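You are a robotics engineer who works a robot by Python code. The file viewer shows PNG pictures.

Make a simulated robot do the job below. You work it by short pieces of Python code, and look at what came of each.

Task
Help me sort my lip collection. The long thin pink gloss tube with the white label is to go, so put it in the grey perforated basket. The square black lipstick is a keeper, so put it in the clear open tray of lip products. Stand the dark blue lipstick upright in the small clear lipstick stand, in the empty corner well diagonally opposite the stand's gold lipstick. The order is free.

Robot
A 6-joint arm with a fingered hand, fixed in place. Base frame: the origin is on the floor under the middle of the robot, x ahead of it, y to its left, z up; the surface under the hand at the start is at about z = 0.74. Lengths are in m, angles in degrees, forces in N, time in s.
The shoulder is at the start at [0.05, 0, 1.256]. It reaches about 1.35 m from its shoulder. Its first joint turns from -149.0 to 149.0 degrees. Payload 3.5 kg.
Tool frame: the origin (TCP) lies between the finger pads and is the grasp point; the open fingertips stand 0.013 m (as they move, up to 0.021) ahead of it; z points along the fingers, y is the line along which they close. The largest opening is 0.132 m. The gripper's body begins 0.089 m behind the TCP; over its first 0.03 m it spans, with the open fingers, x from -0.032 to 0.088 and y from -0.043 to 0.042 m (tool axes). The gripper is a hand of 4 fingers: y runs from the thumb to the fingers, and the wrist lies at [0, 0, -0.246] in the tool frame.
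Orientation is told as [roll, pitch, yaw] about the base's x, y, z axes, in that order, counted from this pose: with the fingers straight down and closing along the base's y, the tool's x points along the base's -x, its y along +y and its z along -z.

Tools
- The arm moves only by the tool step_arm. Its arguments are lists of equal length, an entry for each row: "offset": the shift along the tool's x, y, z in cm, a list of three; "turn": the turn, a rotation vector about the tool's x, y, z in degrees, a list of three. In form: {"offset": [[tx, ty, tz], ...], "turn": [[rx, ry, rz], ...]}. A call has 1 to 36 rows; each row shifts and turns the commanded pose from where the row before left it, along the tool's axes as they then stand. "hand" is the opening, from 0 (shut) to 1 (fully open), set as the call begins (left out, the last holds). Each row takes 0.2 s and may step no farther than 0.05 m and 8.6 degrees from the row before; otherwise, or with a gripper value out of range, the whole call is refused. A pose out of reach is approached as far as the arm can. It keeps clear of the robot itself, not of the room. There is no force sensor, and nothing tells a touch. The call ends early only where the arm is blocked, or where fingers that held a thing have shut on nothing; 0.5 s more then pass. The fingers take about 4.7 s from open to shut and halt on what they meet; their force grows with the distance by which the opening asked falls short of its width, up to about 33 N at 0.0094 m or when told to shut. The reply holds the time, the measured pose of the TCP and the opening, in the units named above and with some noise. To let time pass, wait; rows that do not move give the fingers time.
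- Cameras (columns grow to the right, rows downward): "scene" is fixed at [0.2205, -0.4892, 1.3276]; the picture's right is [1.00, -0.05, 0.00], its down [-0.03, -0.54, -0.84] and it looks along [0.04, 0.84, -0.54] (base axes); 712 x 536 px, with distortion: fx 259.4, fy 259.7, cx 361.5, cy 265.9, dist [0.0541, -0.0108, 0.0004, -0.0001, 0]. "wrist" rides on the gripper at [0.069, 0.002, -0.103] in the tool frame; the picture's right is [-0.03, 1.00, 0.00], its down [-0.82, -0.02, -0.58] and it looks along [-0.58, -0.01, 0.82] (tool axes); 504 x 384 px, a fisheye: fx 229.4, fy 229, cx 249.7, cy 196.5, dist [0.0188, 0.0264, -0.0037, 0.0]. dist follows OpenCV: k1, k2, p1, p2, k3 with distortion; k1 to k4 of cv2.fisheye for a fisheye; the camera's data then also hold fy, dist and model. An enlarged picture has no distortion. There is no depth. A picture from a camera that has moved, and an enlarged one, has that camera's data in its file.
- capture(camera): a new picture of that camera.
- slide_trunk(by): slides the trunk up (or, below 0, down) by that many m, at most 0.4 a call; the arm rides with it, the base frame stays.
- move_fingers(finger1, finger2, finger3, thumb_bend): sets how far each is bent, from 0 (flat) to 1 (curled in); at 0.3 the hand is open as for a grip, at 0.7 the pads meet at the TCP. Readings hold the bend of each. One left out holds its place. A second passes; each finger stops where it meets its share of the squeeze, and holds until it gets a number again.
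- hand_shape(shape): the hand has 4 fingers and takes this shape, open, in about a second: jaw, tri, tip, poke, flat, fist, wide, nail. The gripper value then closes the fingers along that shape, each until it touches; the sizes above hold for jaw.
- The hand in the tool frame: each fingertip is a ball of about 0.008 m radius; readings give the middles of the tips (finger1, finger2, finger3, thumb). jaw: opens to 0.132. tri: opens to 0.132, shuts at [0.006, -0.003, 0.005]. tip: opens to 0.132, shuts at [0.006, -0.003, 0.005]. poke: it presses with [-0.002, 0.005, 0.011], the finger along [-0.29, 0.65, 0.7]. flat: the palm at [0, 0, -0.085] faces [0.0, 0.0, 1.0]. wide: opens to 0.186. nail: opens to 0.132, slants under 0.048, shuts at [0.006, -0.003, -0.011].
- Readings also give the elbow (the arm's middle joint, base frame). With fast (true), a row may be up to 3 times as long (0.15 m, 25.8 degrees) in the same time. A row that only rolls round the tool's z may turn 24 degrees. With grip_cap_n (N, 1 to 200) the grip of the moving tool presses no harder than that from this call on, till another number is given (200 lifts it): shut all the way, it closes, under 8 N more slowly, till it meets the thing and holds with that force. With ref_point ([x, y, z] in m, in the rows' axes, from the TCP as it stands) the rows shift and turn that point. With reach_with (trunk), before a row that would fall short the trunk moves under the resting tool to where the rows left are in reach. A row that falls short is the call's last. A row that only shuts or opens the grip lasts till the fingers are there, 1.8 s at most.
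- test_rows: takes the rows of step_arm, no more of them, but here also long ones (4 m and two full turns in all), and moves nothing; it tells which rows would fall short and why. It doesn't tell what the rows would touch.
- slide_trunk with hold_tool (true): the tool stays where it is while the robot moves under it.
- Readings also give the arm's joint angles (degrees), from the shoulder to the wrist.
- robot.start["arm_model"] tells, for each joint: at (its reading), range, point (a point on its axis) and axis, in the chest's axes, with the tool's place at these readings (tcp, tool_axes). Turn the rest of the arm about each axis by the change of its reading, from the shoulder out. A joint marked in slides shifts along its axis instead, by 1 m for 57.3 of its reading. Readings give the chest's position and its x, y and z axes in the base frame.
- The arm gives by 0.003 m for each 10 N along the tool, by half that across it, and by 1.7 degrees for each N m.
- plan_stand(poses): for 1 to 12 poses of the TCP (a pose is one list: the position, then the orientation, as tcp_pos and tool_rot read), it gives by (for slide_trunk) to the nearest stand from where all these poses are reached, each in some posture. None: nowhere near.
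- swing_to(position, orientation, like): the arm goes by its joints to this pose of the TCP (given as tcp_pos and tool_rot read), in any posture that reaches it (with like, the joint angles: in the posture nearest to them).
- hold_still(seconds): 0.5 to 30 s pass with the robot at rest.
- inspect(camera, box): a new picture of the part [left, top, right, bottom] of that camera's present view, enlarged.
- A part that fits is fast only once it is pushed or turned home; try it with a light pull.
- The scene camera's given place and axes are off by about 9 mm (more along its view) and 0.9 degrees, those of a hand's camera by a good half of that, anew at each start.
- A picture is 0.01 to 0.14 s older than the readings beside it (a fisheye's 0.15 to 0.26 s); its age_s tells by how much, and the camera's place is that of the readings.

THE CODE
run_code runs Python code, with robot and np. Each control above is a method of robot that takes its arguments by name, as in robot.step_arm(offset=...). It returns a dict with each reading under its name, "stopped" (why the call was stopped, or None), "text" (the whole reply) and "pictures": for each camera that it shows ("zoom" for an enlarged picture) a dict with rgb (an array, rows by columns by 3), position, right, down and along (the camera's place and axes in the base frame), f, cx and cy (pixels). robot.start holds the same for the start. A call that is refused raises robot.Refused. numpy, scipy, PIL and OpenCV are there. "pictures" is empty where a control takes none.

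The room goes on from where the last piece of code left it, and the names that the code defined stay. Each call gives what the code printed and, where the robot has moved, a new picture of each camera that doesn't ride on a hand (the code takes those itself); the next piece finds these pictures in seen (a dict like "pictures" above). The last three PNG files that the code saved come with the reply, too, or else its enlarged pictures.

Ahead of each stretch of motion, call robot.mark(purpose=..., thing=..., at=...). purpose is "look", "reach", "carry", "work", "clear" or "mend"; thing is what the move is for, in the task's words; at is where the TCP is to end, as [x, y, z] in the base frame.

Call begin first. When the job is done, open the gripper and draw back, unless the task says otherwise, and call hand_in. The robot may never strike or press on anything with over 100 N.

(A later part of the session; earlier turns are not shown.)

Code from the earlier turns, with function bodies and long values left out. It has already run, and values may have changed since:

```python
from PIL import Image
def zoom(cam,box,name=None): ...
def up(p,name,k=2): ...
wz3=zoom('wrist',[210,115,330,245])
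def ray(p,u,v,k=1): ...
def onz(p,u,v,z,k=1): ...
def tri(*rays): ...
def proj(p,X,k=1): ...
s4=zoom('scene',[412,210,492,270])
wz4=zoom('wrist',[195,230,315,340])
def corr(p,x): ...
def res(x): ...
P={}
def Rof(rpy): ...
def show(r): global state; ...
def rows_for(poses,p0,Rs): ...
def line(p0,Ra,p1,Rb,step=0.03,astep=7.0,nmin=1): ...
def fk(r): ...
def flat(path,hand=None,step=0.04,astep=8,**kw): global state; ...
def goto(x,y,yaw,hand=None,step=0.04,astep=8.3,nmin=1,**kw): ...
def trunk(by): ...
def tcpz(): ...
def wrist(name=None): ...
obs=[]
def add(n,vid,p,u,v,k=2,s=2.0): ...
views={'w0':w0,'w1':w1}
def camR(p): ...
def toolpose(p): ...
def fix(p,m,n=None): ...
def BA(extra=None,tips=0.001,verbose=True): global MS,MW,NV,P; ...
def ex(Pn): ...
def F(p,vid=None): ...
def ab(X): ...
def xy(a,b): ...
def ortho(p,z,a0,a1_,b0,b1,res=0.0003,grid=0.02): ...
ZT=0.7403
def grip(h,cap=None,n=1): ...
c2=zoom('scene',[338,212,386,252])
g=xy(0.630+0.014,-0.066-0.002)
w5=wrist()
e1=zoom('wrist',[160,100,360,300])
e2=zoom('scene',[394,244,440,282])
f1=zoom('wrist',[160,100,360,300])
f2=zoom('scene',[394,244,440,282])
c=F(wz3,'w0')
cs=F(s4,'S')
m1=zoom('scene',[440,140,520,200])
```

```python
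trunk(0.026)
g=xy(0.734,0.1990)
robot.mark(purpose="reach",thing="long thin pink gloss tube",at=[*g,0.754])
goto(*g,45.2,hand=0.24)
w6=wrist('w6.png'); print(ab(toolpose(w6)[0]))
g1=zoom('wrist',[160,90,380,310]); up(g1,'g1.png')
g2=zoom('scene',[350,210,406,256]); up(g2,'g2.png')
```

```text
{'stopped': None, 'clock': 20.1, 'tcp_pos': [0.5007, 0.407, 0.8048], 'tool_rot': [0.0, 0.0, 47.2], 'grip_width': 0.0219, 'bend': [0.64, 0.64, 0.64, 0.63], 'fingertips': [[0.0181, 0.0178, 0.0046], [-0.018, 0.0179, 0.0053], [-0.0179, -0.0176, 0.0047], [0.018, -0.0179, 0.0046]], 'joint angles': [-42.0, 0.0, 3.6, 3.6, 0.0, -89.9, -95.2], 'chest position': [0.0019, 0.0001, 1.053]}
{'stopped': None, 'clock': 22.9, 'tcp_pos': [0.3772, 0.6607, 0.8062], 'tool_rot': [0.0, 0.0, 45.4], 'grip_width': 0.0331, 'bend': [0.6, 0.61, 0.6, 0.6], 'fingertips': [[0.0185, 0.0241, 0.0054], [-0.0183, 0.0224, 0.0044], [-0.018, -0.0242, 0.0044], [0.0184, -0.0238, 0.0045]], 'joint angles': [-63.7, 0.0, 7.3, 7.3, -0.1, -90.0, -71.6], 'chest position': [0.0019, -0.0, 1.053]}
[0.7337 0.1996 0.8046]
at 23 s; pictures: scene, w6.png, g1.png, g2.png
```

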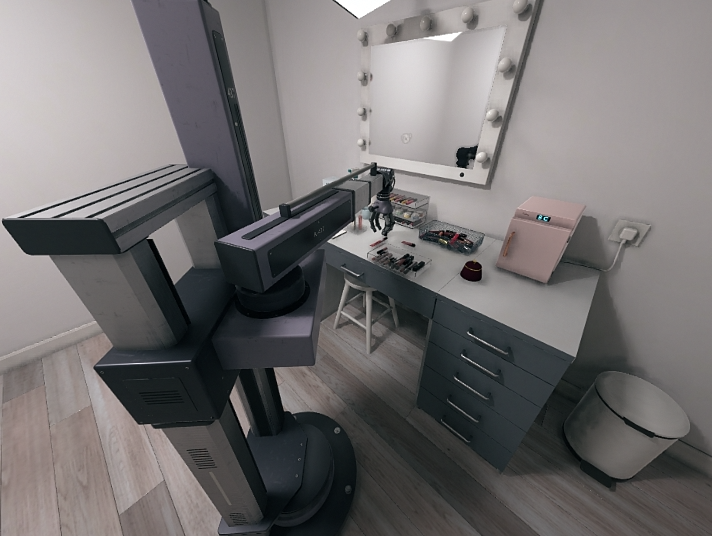

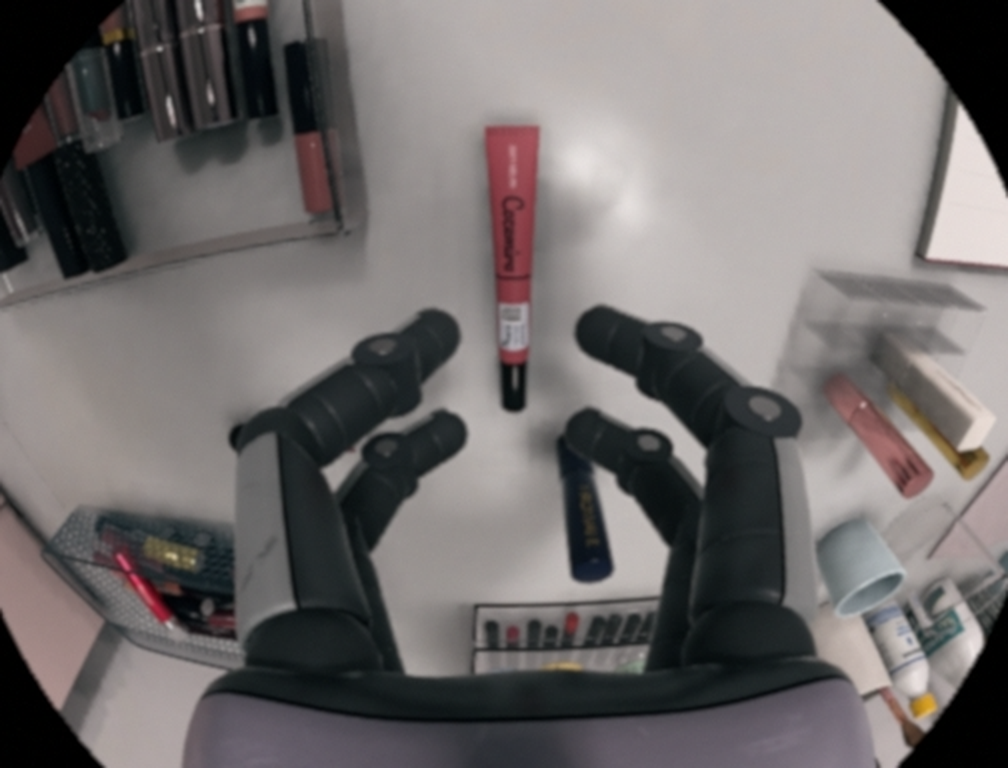

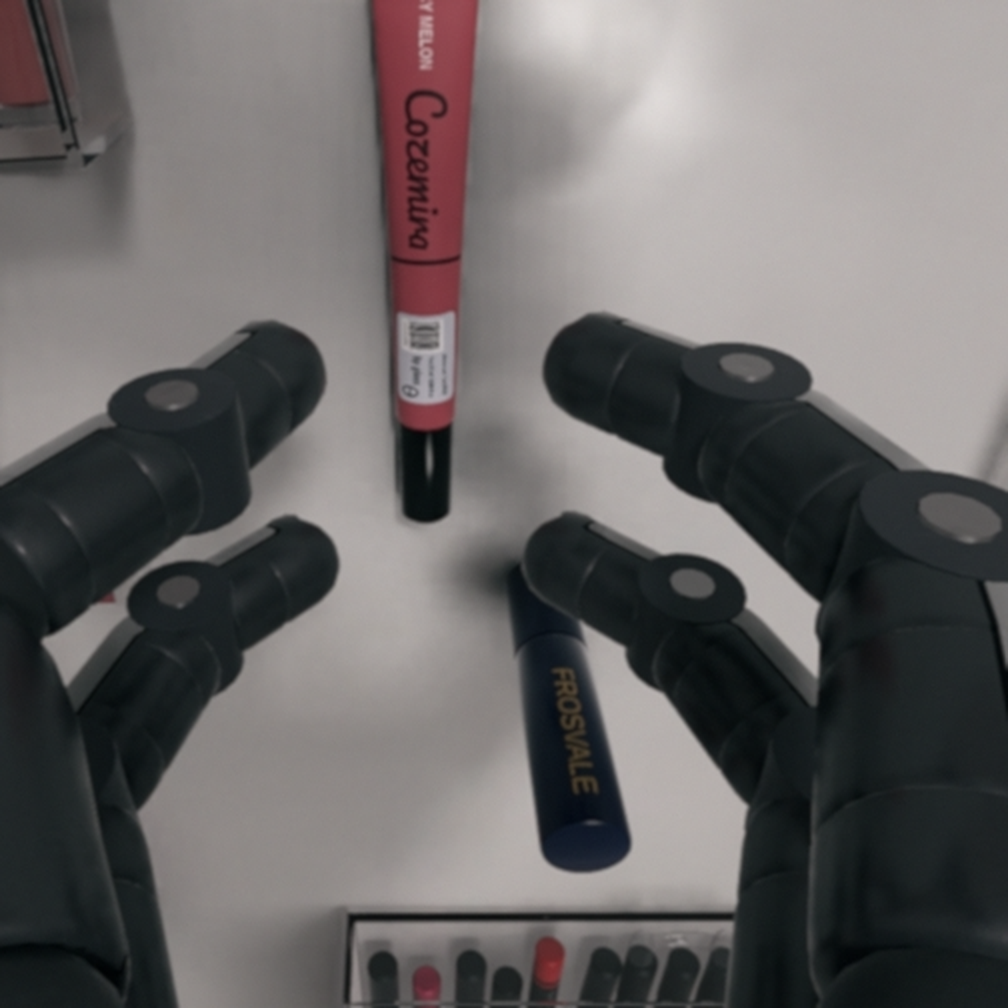

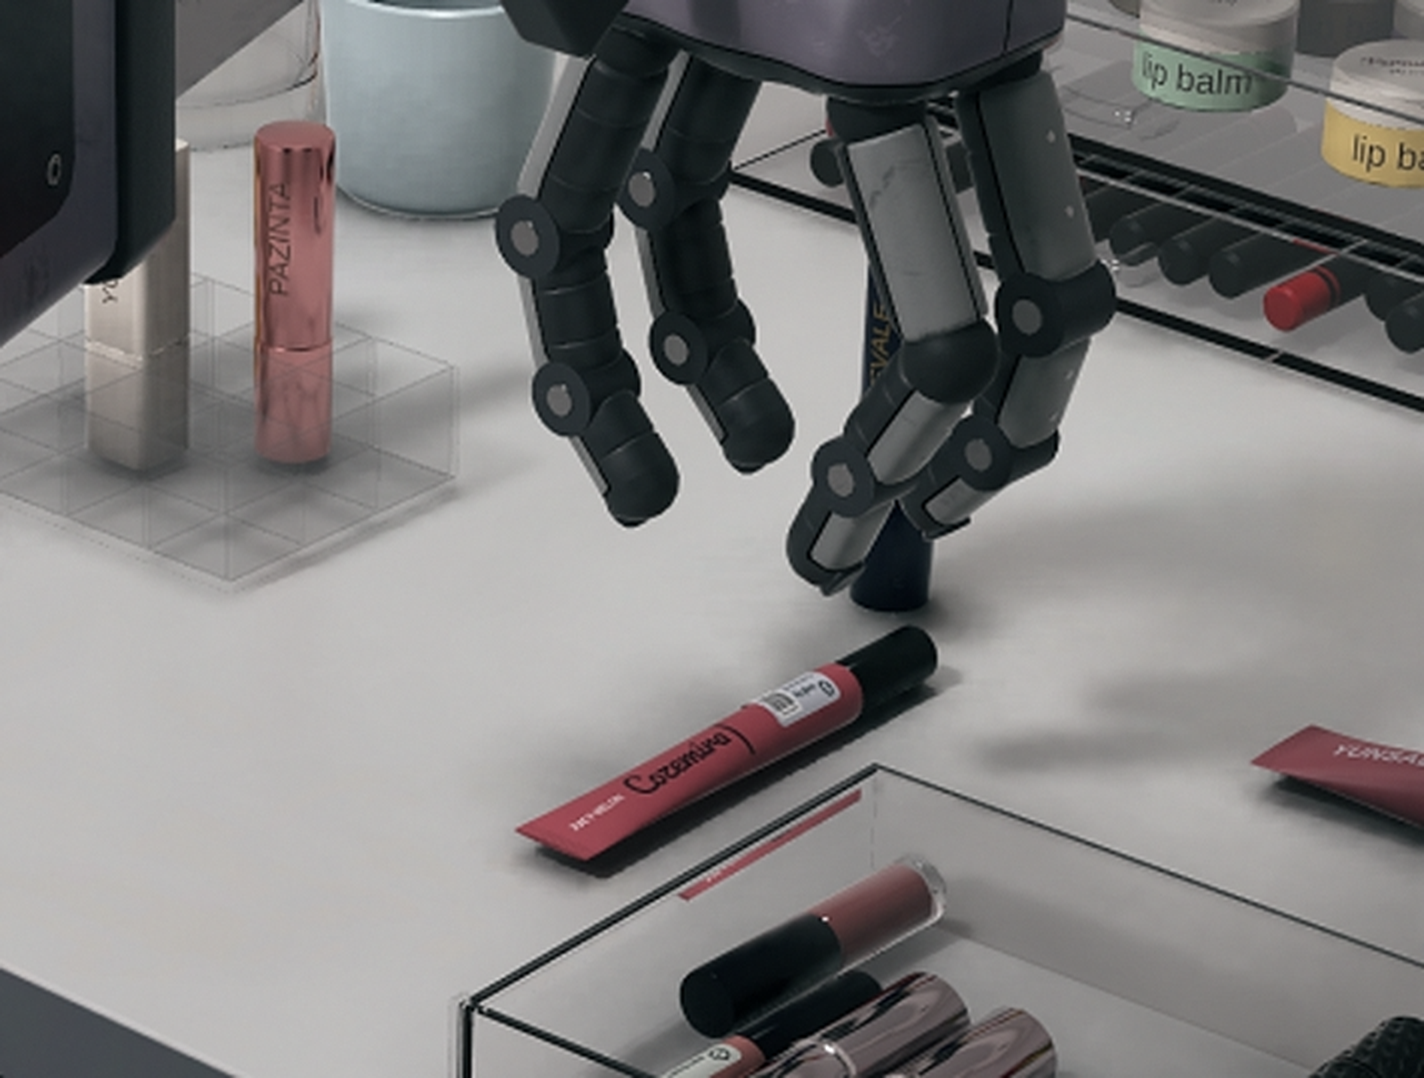

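```python
views['w6']=w6
for n,u,v,s in [('t1',745,367,2),('t2',693,583,2),('t3',179,591,2),('t4',172,395,2),('t1m',959,516,3),('blue top',587,846,2),('yunsabi tail a',117,602,2)]: add(n,'w6',g1,u,v,2,s)
for n,u,v,s in [('t1',560,401,2),('t2',676,350,2),('t3',979,454,2),('t4',841,479,2),('t1m',524,237,2)]: add(n,'S',g2,u,v,2,s)
BA(ex)
print('tcp',ab(toolpose(w6)[0]+NV['w6'][3:]))
for n in('t1','t2','t3','t4','q1','q2','q3','q4'): print(n,ab(P[n]))
c=F(g1,'w6')
for uv in [(391,258),(462,258),(399,420),(454,420),(374,0),(479,0)]: print(ab(onz(c,*uv,0.747,2)))
```

```text
cost 99.76199532498882 S [ 0.4626  0.1128 -0.3707] [0.0036 0.0053 0.0117] W [ 0.0754 -0.3169 -0.0825] [-0.0044 -0.0042 -0.0129] sd [0.1433 0.1578 0.1468] [0.0007 0.0007 0.0011]
w0 [-0.0199 -0.0156  0.0082] [0.0002 0.     0.0001]
w1 [ 0.0079 -0.027   0.0121] [-0.0004  0.0001  0.0002]
w2 [0.0058 0.0761 0.0146] [ 0.0006  0.0006 -0.0002]
w4 [-0.0102 -0.0245 -0.0191] [ 0.0001 -0.0001 -0.0001]
w6 [-0.0135 -0.0005 -0.0214] [-0.0005 -0.0006  0.0001]
basket BL [0.6738 0.7942 0.7962] [0.0032 0.0035 0.0029] [('w0', 1.7), ('S', 1.5)]
basket BR [0.8585 0.61   0.7947] [0.0035 0.0037 0.0029] [('w0', 4.5), ('S', 3.0)]
basket FL [0.5672 0.6886 0.7963] [0.0026 0.0028 0.0026] [('w0', 0.9), ('S', 0.8)]
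basket FR [0.7489 0.5046 0.7957] [0.0028 0.0032 0.0026] [('w0', 2.2), ('S', 1.5)]
black seam [0.2572 0.6961 0.7583] [0.0009 0.0009 0.0021] [('w1', 1.3), ('w0', 0.9), ('w2', 1.0)]
black top far r [0.2934 0.7206 0.7564] [0.0009 0.001  0.0014] [('w0', 3.1), ('S', 0.4), ('w1', 0.5), ('w2', 1.5)]
black top near r [0.246  0.6737 0.756 ] [0.0009 0.0009 0.0014] [('w0', 1.0), ('S', 2.8), ('w1', 1.2), ('w2', 4.5)]
blue top [0.4103 0.7349 0.8176] [0.0009 0.001  0.0011] [('w0', 1.3), ('S', 0.0), ('S', 1.6), ('w6', 0.7)]
drawer corner [0.5648 0.8067 0.7438] [0.0019 0.0021 0.0021] [('w0', 3.0), ('S', 1.3)]
gloss tail a [0.332  0.6013 0.7458] [0.0008 0.0009 0.001 ] [('w0', 2.1), ('S', 0.8), ('w1', 1.0), ('S', 0.6), ('w2', 1.4)]
gloss tail b [0.3186 0.6149 0.7459] [0.0008 0.0009 0.001 ] [('w0', 1.0), ('S', 0.7), ('w1', 0.9), ('S', 1.4), ('w2', 1.2)]
gold top [0.2462 0.8472 0.8148] [0.0009 0.0011 0.0012] [('w0', 0.0), ('S', 0.1)]
pad corner [0.209  0.7747 0.7495] [0.0008 0.0009 0.0012] [('w0', 1.1), ('S', 0.4), ('w1', 1.3)]
pin1 [0.2182 0.7175 0.8712] [0.0008 0.0009 0.001 ] [('w1', 0.8), ('w1', 0.4), ('S', 0.7)]
pin1m [0.2124 0.722  0.9047] [0.0008 0.0014 0.0011] [('w1', 1.2), ('S', 0.6)]
pin2 [0.2444 0.7432 0.871 ] [0.0008 0.001  0.001 ] [('w1', 0.4), ('w1', 0.4), ('S', 1.0)]
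pin3 [0.3079 0.679  0.8714] [0.0008 0.0008 0.001 ] [('w1', 0.5), ('S', 0.6)]
pin4 [0.2773 0.6578 0.8749] [0.0008 0.0008 0.001 ] [('w1', 0.8), ('w1', 0.3), ('S', 1.3)]
pink top [0.2822 0.8119 0.8188] [0.0009 0.001  0.0011] [('w0', 0.8), ('S', 0.8)]
q1 [0.2105 0.7075 0.8023] [0.0008 0.0011 0.0012] [('w2', 0.0), ('S', 0.0)]
q1m [0.2034 0.7135 0.8349] [0.0008 0.0016 0.0013] [('w2', 0.5), ('S', 0.5)]
q2 [0.2365 0.7337 0.8013] [0.0008 0.0013 0.0012] [('w2', 0.2), ('S', 0.3)]
q3 [0.2937 0.676  0.8016] [0.0008 0.0009 0.001 ] [('w2', 2.1), ('S', 2.5)]
q4 [0.2628 0.6547 0.8059] [0.0008 0.0008 0.001 ] [('w2', 1.1), ('S', 1.6)]
r1 [0.4472 0.4024 0.8222] [0.0009 0.0014 0.0015] [('w4', 0.2), ('S', 0.3)]
r1m [0.4381 0.4108 0.8536] [0.0009 0.0019 0.0017] [('w4', 1.4), ('S', 1.4)]
r2 [0.4741 0.4279 0.8219] [0.0011 0.0019 0.0018] [('w4', 0.4), ('S', 0.5)]
r4 [0.4866 0.3639 0.8265] [0.0011 0.0011 0.0014] [('w4', 0.7), ('S', 1.0)]
stand BR top [0.3184 0.7947 0.7705] [0.0009 0.001  0.0011] [('w0', 0.2), ('S', 1.4), ('w1', 0.8), ('w2', 2.5)]
stand FL bottom [0.1925 0.8101 0.7425] [0.0008 0.001  0.0012] [('w0', 0.9), ('S', 0.7), ('w1', 1.9)]
stand FL top [0.1927 0.8103 0.7707] [0.0008 0.001  0.0011] [('w0', 1.0), ('S', 0.8), ('w1', 1.4)]
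stand FR bottom [0.2648 0.7394 0.7426] [0.0008 0.0009 0.0012] [('w1', 0.9), ('w0', 1.1), ('S', 2.6), ('w2', 3.4)]
stand FR top [0.2646 0.7395 0.7709] [0.0008 0.0009 0.0012] [('w1', 2.2), ('w0', 2.5), ('S', 4.6)]
t1 [0.3301 0.6688 0.8158] [0.0008 0.0011 0.0012] [('w6', 0.2), ('S', 0.3)]
t1m [0.3225 0.6749 0.849 ] [0.0008 0.0016 0.0013] [('w6', 0.6), ('S', 0.7)]
t2 [0.3564 0.6948 0.8157] [0.0008 0.0014 0.0013] [('w6', 0.2), ('S', 0.2)]
t3 [0.4119 0.639  0.8162] [0.0009 0.001  0.0011] [('w6', 0.1), ('S', 0.2)]
t4 [0.3814 0.6174 0.8209] [0.0008 0.0009 0.0011] [('w6', 0.3), ('S', 0.4)]
tip1 [0.2348 0.7128 0.8539] [0.0008 0.0009 0.0009] [('w1', 1.6), ('S', 0.7)]
tip2 [0.261  0.7382 0.8537] [0.0008 0.0009 0.0009] [('w1', 2.3), ('S', 0.8)]
tip3 [0.3033 0.6955 0.8537] [0.0009 0.0009 0.001 ] [('w1', 2.6)]
tip4 [0.278  0.6691 0.8538] [0.0008 0.0008 0.001 ] [('w1', 0.7)]
tray BL top [0.3878 0.5901 0.7718] [0.0008 0.001  0.0011] [('w0', 1.7), ('S', 0.5), ('w1', 2.4), ('S', 0.7), ('w2', 1.1), ('S', 0.5)]
tray BR top [0.561  0.4285 0.7722] [0.0011 0.0015 0.0012] [('w0', 1.2), ('S', 1.0), ('S', 0.8)]
tray FL top [0.3009 0.4973 0.7722] [0.0011 0.0013 0.0014] [('w0', 2.0), ('S', 1.0)]
white top [0.2466 0.8119 0.8168] [0.0008 0.0009 0.0011] [('w0', 0.4), ('S', 0.5)]
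ytail [0.4553 0.4368 0.7718] [0.0011 0.0022 0.0019] [('w4', 110.7), ('S', 5.0)]
yunsabi tail a [0.4889 0.6554 0.7466] [0.0011 0.0011 0.0013] [('w0', 0.4), ('S', 1.0), ('w2', 2.0), ('w6', 1.3)]
yunsabi tail b [0.4727 0.6384 0.7468] [0.0013 0.0012 0.0014] [('w0', 3.4), ('S', 0.6), ('w2', 0.5)]
tcp [0.733  0.1995 0.8048]
t1 [0.7064 0.2395 0.8158]
t2 [0.7432 0.2393 0.8157]
t3 [0.7431 0.1605 0.8162]
t4 [0.7062 0.1669 0.8209]
q1 [0.6491 0.3514 0.8023]
q2 [0.686  0.3516 0.8013]
q3 [0.6857 0.2703 0.8016]
q4 [0.6488 0.2772 0.8059]
[0.7168 0.1929 0.747 ]
[0.7171 0.2072 0.747 ]
[0.7546 0.1937 0.747 ]
[0.7548 0.2061 0.747 ]
[0.6713 0.1913 0.747 ]
[0.6717 0.2091 0.747 ]
at 23 s; pictures: none, as the robot has not moved
```

```python
obs[:]=[o for o in obs if o[0] not in('ytail',)]
trunk(-0.0510)
r=grip(0,8)
w7=wrist(); print(ab(toolpose(w7)[0]))
h1=zoom('wrist',[175,105,345,275]); up(h1,'h1.png')
h2=zoom('scene',[358,222,402,256]); up(h2,'h2.png')
```

```text
{'stopped': None, 'clock': 24.1, 'tcp_pos': [0.3774, 0.6597, 0.756], 'tool_rot': [0.0, 0.0, 45.4], 'grip_width': 0.0331, 'bend': [0.6, 0.61, 0.6, 0.6], 'fingertips': [[0.0185, 0.0241, 0.0054], [-0.0183, 0.0224, 0.0044], [-0.018, -0.0242, 0.0044], [0.0184, -0.0238, 0.0045]], 'joint angles': [-63.7, 0.0, 7.3, 7.3, 0.0, -90.0, -71.6], 'chest position': [0.0004, -0.0, 1.0013]}
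{'stopped': None, 'clock': 25.9, 'tcp_pos': [0.3773, 0.6596, 0.7561], 'tool_rot': [0.0, 0.0, 45.4], 'grip_width': 0.0117, 'bend': [0.68, 0.68, 0.68, 0.66], 'fingertips': [[0.018, 0.0115, 0.0045], [-0.0182, 0.0122, 0.0053], [-0.0176, -0.0137, 0.0053], [0.0186, -0.0142, 0.0049]], 'joint angles': [-63.7, 0.0, 7.3, 7.3, -0.1, -90.0, -71.6], 'chest position': [0.0003, -0.0001, 1.0014]}
[0.7325 0.2001 0.7547]
at 26 s; pictures: scene, h1.png, h2.png
```

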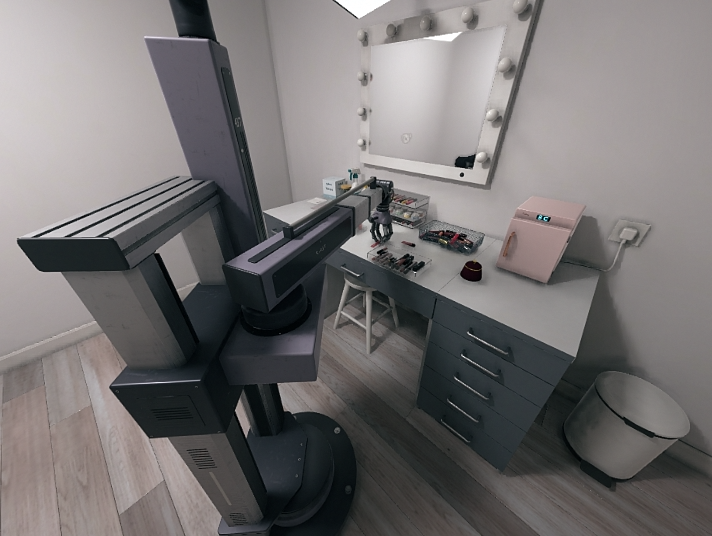

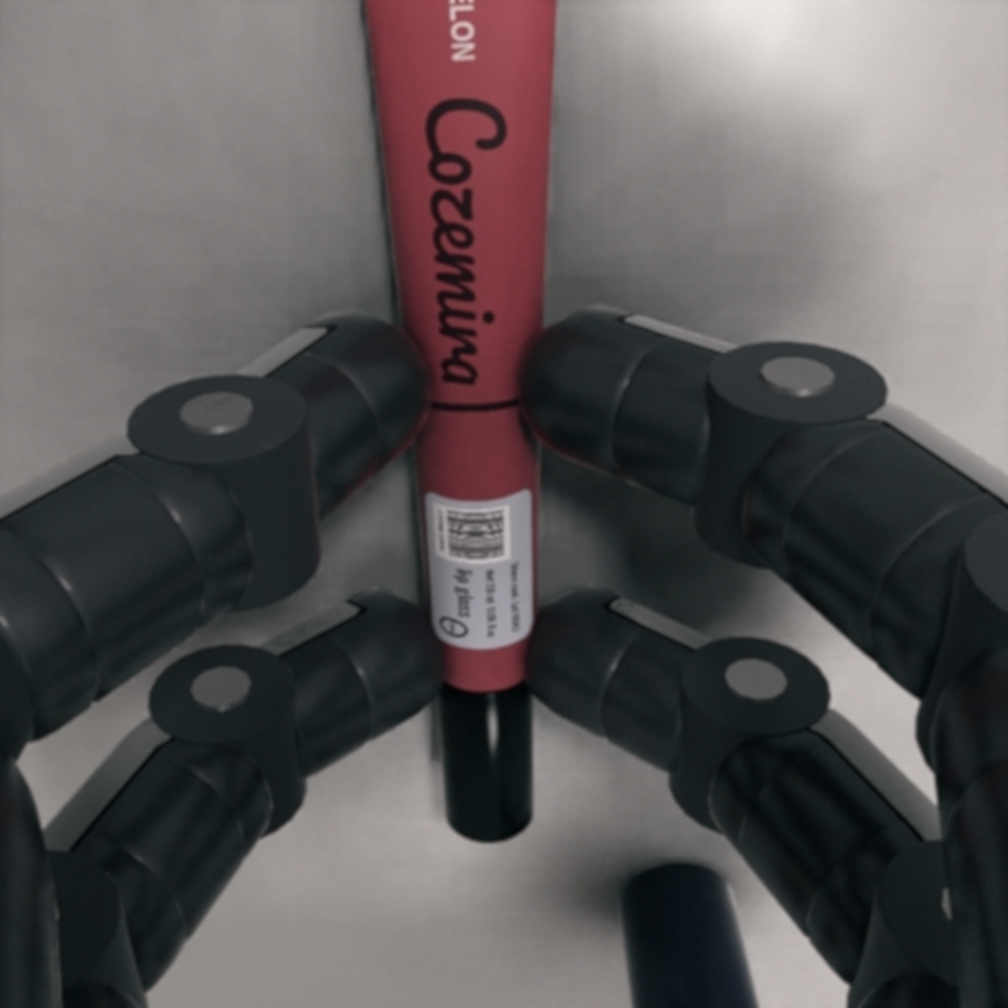

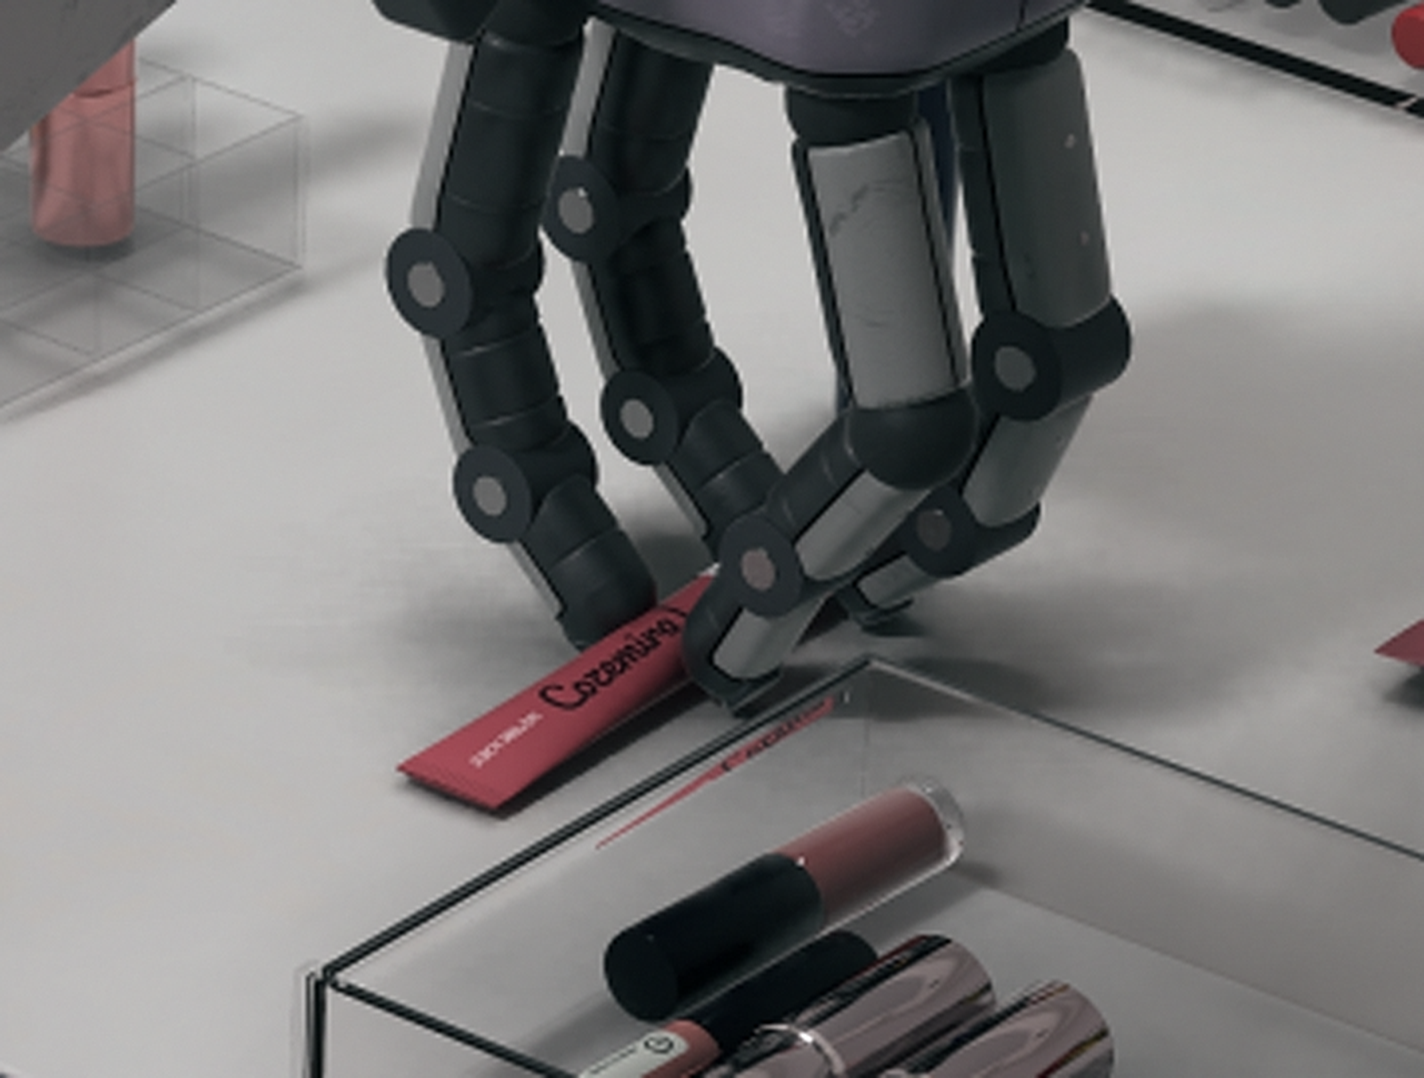

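```python
robot.mark(purpose="carry",thing="long thin pink gloss tube",at=[*xy(0.96,0.0),0.80])
trunk(0.012)
h1=zoom('wrist',[175,105,345,275]); up(h1,'h1.png')
h2=zoom('scene',[358,222,402,256]); up(h2,'h2.png')
```

```text
{'stopped': None, 'clock': 26.8, 'tcp_pos': [0.3765, 0.6597, 0.7681], 'tool_rot': [0.0, 0.0, 45.4], 'grip_width': 0.0111, 'bend': [0.69, 0.68, 0.68, 0.66], 'fingertips': [[0.018, 0.0115, 0.0045], [-0.0182, 0.0122, 0.0053], [-0.0176, -0.0137, 0.0053], [0.0177, -0.0131, 0.005]], 'joint angles': [-63.7, 0.0, 7.3, 7.3, -0.1, -90.0, -71.6], 'chest position': [0.0001, 0.0002, 1.0146]}
at 27 s; pictures: scene, h1.png, h2.png
```

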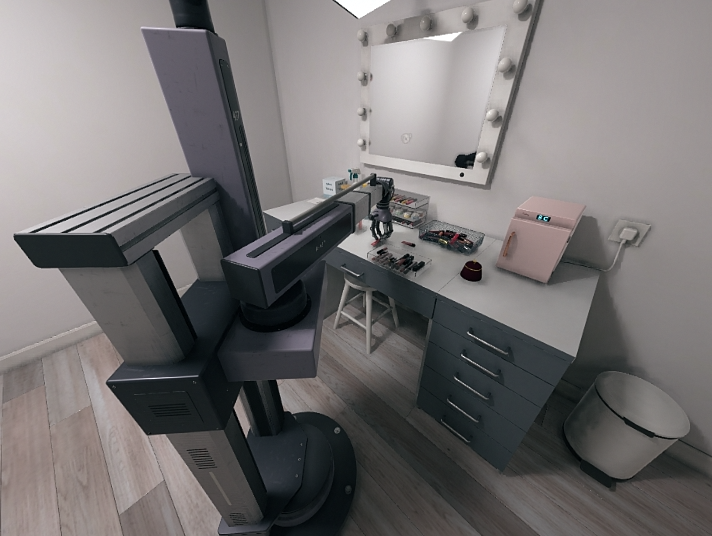

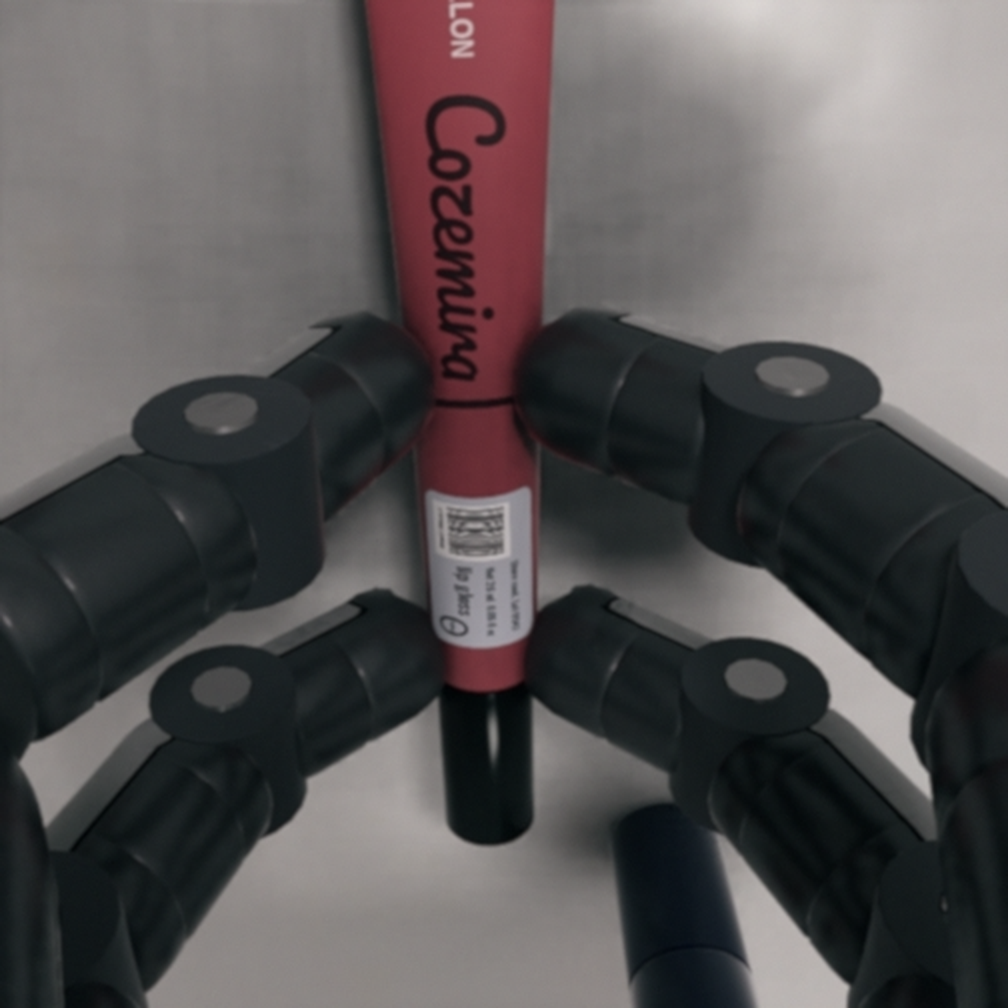

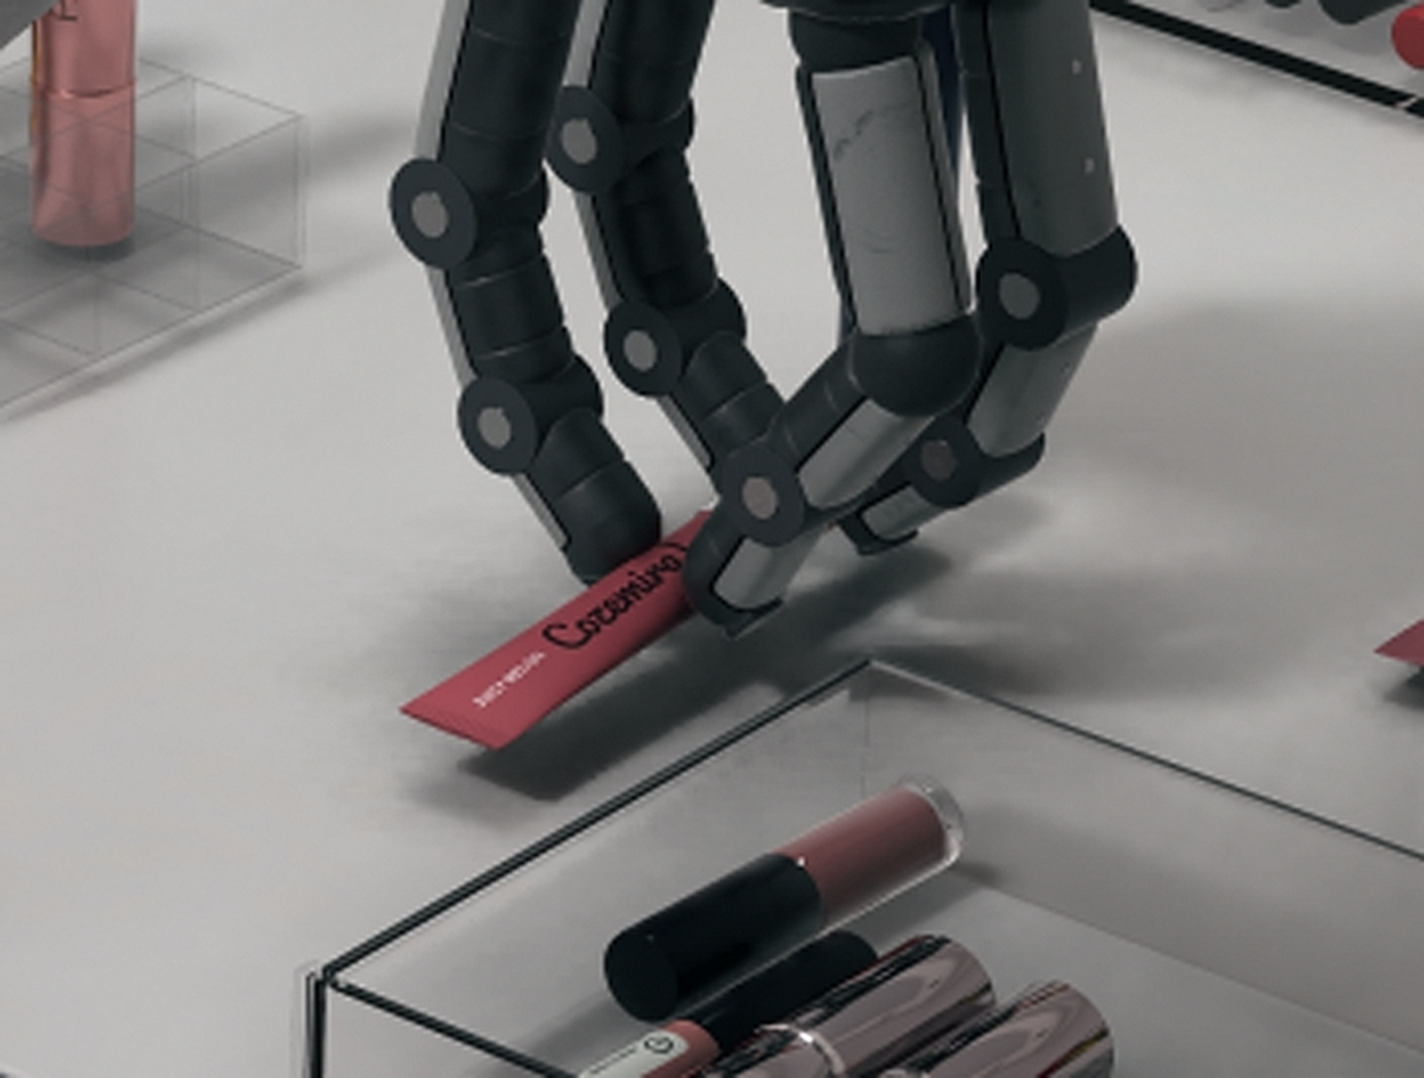

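```python
r=robot.hold_still(seconds=1.5); show(r)
h3=zoom('wrist',[175,105,345,275]); up(h3,'h1.png')
h4=zoom('scene',[358,222,402,256]); up(h4,'h2.png')
```

```text
{'stopped': None, 'clock': 28.3, 'tcp_pos': [0.3765, 0.6597, 0.7681], 'tool_rot': [0.0, 0.0, 45.4], 'grip_width': 0.0, 'bend': [0.71, 0.71, 0.71, 0.7], 'fingertips': [[0.0174, 0.0051, 0.0057], [-0.0185, 0.0066, 0.0053], [-0.0179, -0.0057, 0.0043], [0.0179, -0.0068, 0.0051]], 'joint angles': [-63.7, 0.0, 7.3, 7.3, -0.1, -90.0, -71.6], 'chest position': [0.0001, 0.0002, 1.0146]}
at 28 s; pictures: scene, h1.png, h2.png
```

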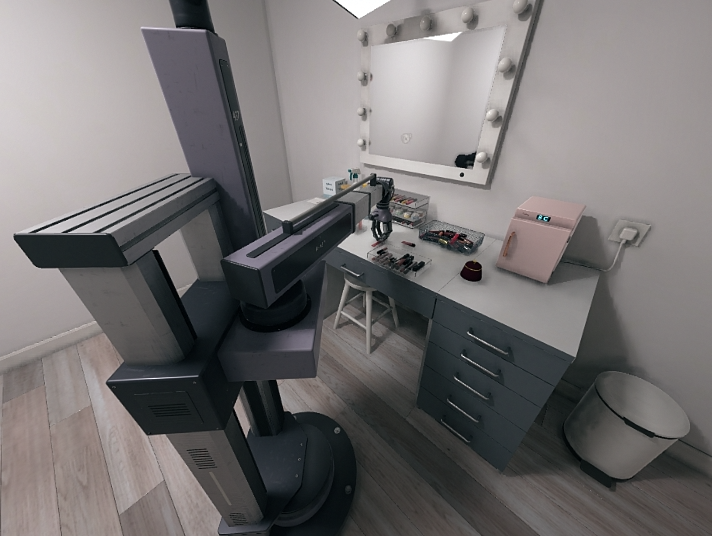

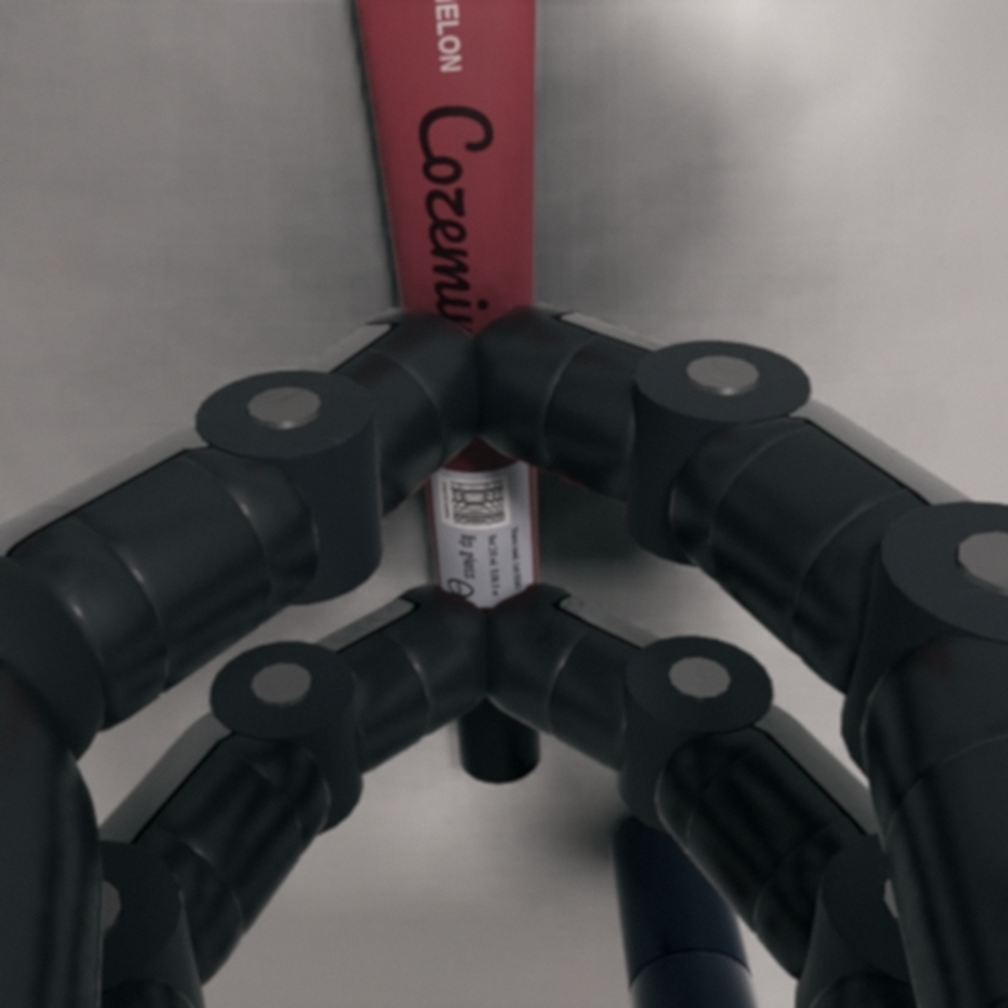

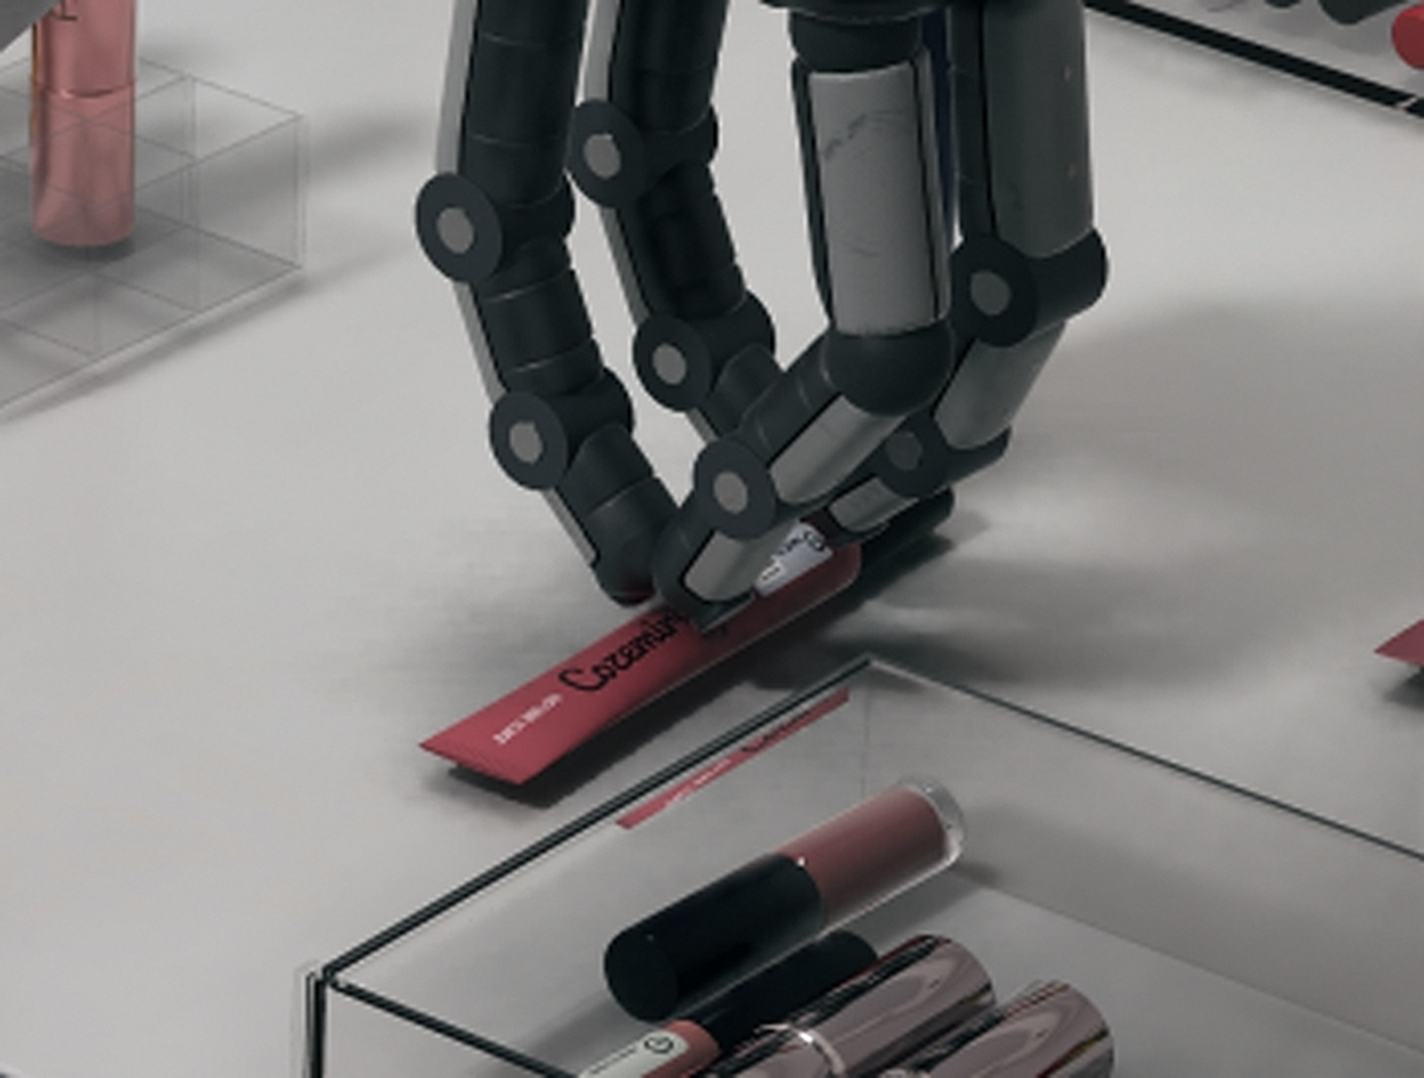

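```python
robot.mark(purpose="mend",thing="long thin pink gloss tube",at=[*xy(0.735,0.2),0.745])
trunk(0.024)
r=robot.hand_shape(shape="nail"); show(r)
r=grip(0.19,5,n=1); print(r['text'])
w8=wrist('w8.png'); print(ab(toolpose(w8)[0]))
i1=zoom('wrist',[150,50,370,270]); up(i1,'i1.png')
i2=zoom('scene',[352,210,408,256]); up(i2,'i2.png')
```

```text
{'stopped': 'the held thing left the tool; the commanded pose is now the measured one', 'clock': 28.9, 'tcp_pos': [0.3765, 0.6597, 0.7681], 'tool_rot': [0.0, 0.0, 45.4], 'grip_width': 0.0, 'bend': [0.71, 0.71, 0.71, 0.7], 'fingertips': [[0.0174, 0.0051, 0.0057], [-0.0185, 0.0066, 0.0053], [-0.0179, -0.0057, 0.0043], [0.0176, -0.0076, 0.0043]], 'joint angles': [-63.7, 0.0, 7.3, 7.3, -0.1, -90.0, -71.6], 'chest position': [0.0001, 0.0002, 1.0146]}
{'stopped': None, 'clock': 29.8, 'tcp_pos': [0.3765, 0.6597, 0.7681], 'tool_rot': [0.0, 0.0, 45.4], 'grip_width': 0.1226, 'bend': [0.31, 0.31, 0.32, 0.33], 'fingertips': [[0.0182, 0.0726, 0.0063], [-0.0173, 0.071, 0.0064], [-0.0179, -0.0692, 0.0076], [0.0181, -0.073, 0.0061]], 'joint angles': [-63.7, 0.0, 7.3, 7.3, -0.1, -90.0, -71.6], 'chest position': [0.0001, 0.0002, 1.0146]}
{'stopped': None, 'clock': 32.4, 'tcp_pos': [0.3765, 0.6597, 0.7681], 'tool_rot': [0.0, 0.0, 45.4], 'grip_width': 0.0243, 'bend': [0.68, 0.68, 0.69, 0.52], 'fingertips': [[0.0175, 0.0199, -0.0113], [-0.0186, 0.0196, -0.011], [-0.018, -0.0186, -0.0109], [0.0178, -0.0205, -0.0108]], 'joint angles': [-63.7, 0.0, 7.3, 7.3, -0.1, -90.0, -71.6], 'chest position': [0.0001, 0.0002, 1.0146]}
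clock: 32.4
tcp_pos: [0.3765, 0.6597, 0.7681]
tool_rot: [0.0, 0.0, 45.4]
grip_width: 0.0243
shape: nail
bend: [0.68, 0.68, 0.69, 0.52]
fingertips: [[0.0175, 0.0199, -0.0113], [-0.0186, 0.0196, -0.011], [-0.018, -0.0186, -0.0109], [0.0178, -0.0205, -0.0108]]
joint angles: [-63.7, 0.0, 7.3, 7.3, -0.1, -90.0, -71.6]
elbow: [0.3337, 0.5704, 1.013]
joints allow a turn about the tool's z of: [240.0, -100.0]
trunk travel left (down, up): [-0.678, 0.292]
chest position: [0.0001, 0.0002, 1.0146]
chest axes: [[1.0, 0.0, 0.0], [0.0, 1.0, 0.0], [0.0, 0.0, 1.0]]
[0.7321 0.198  0.767 ]
at 32 s; pictures: scene, w8.png, i1.png, i2.png
```

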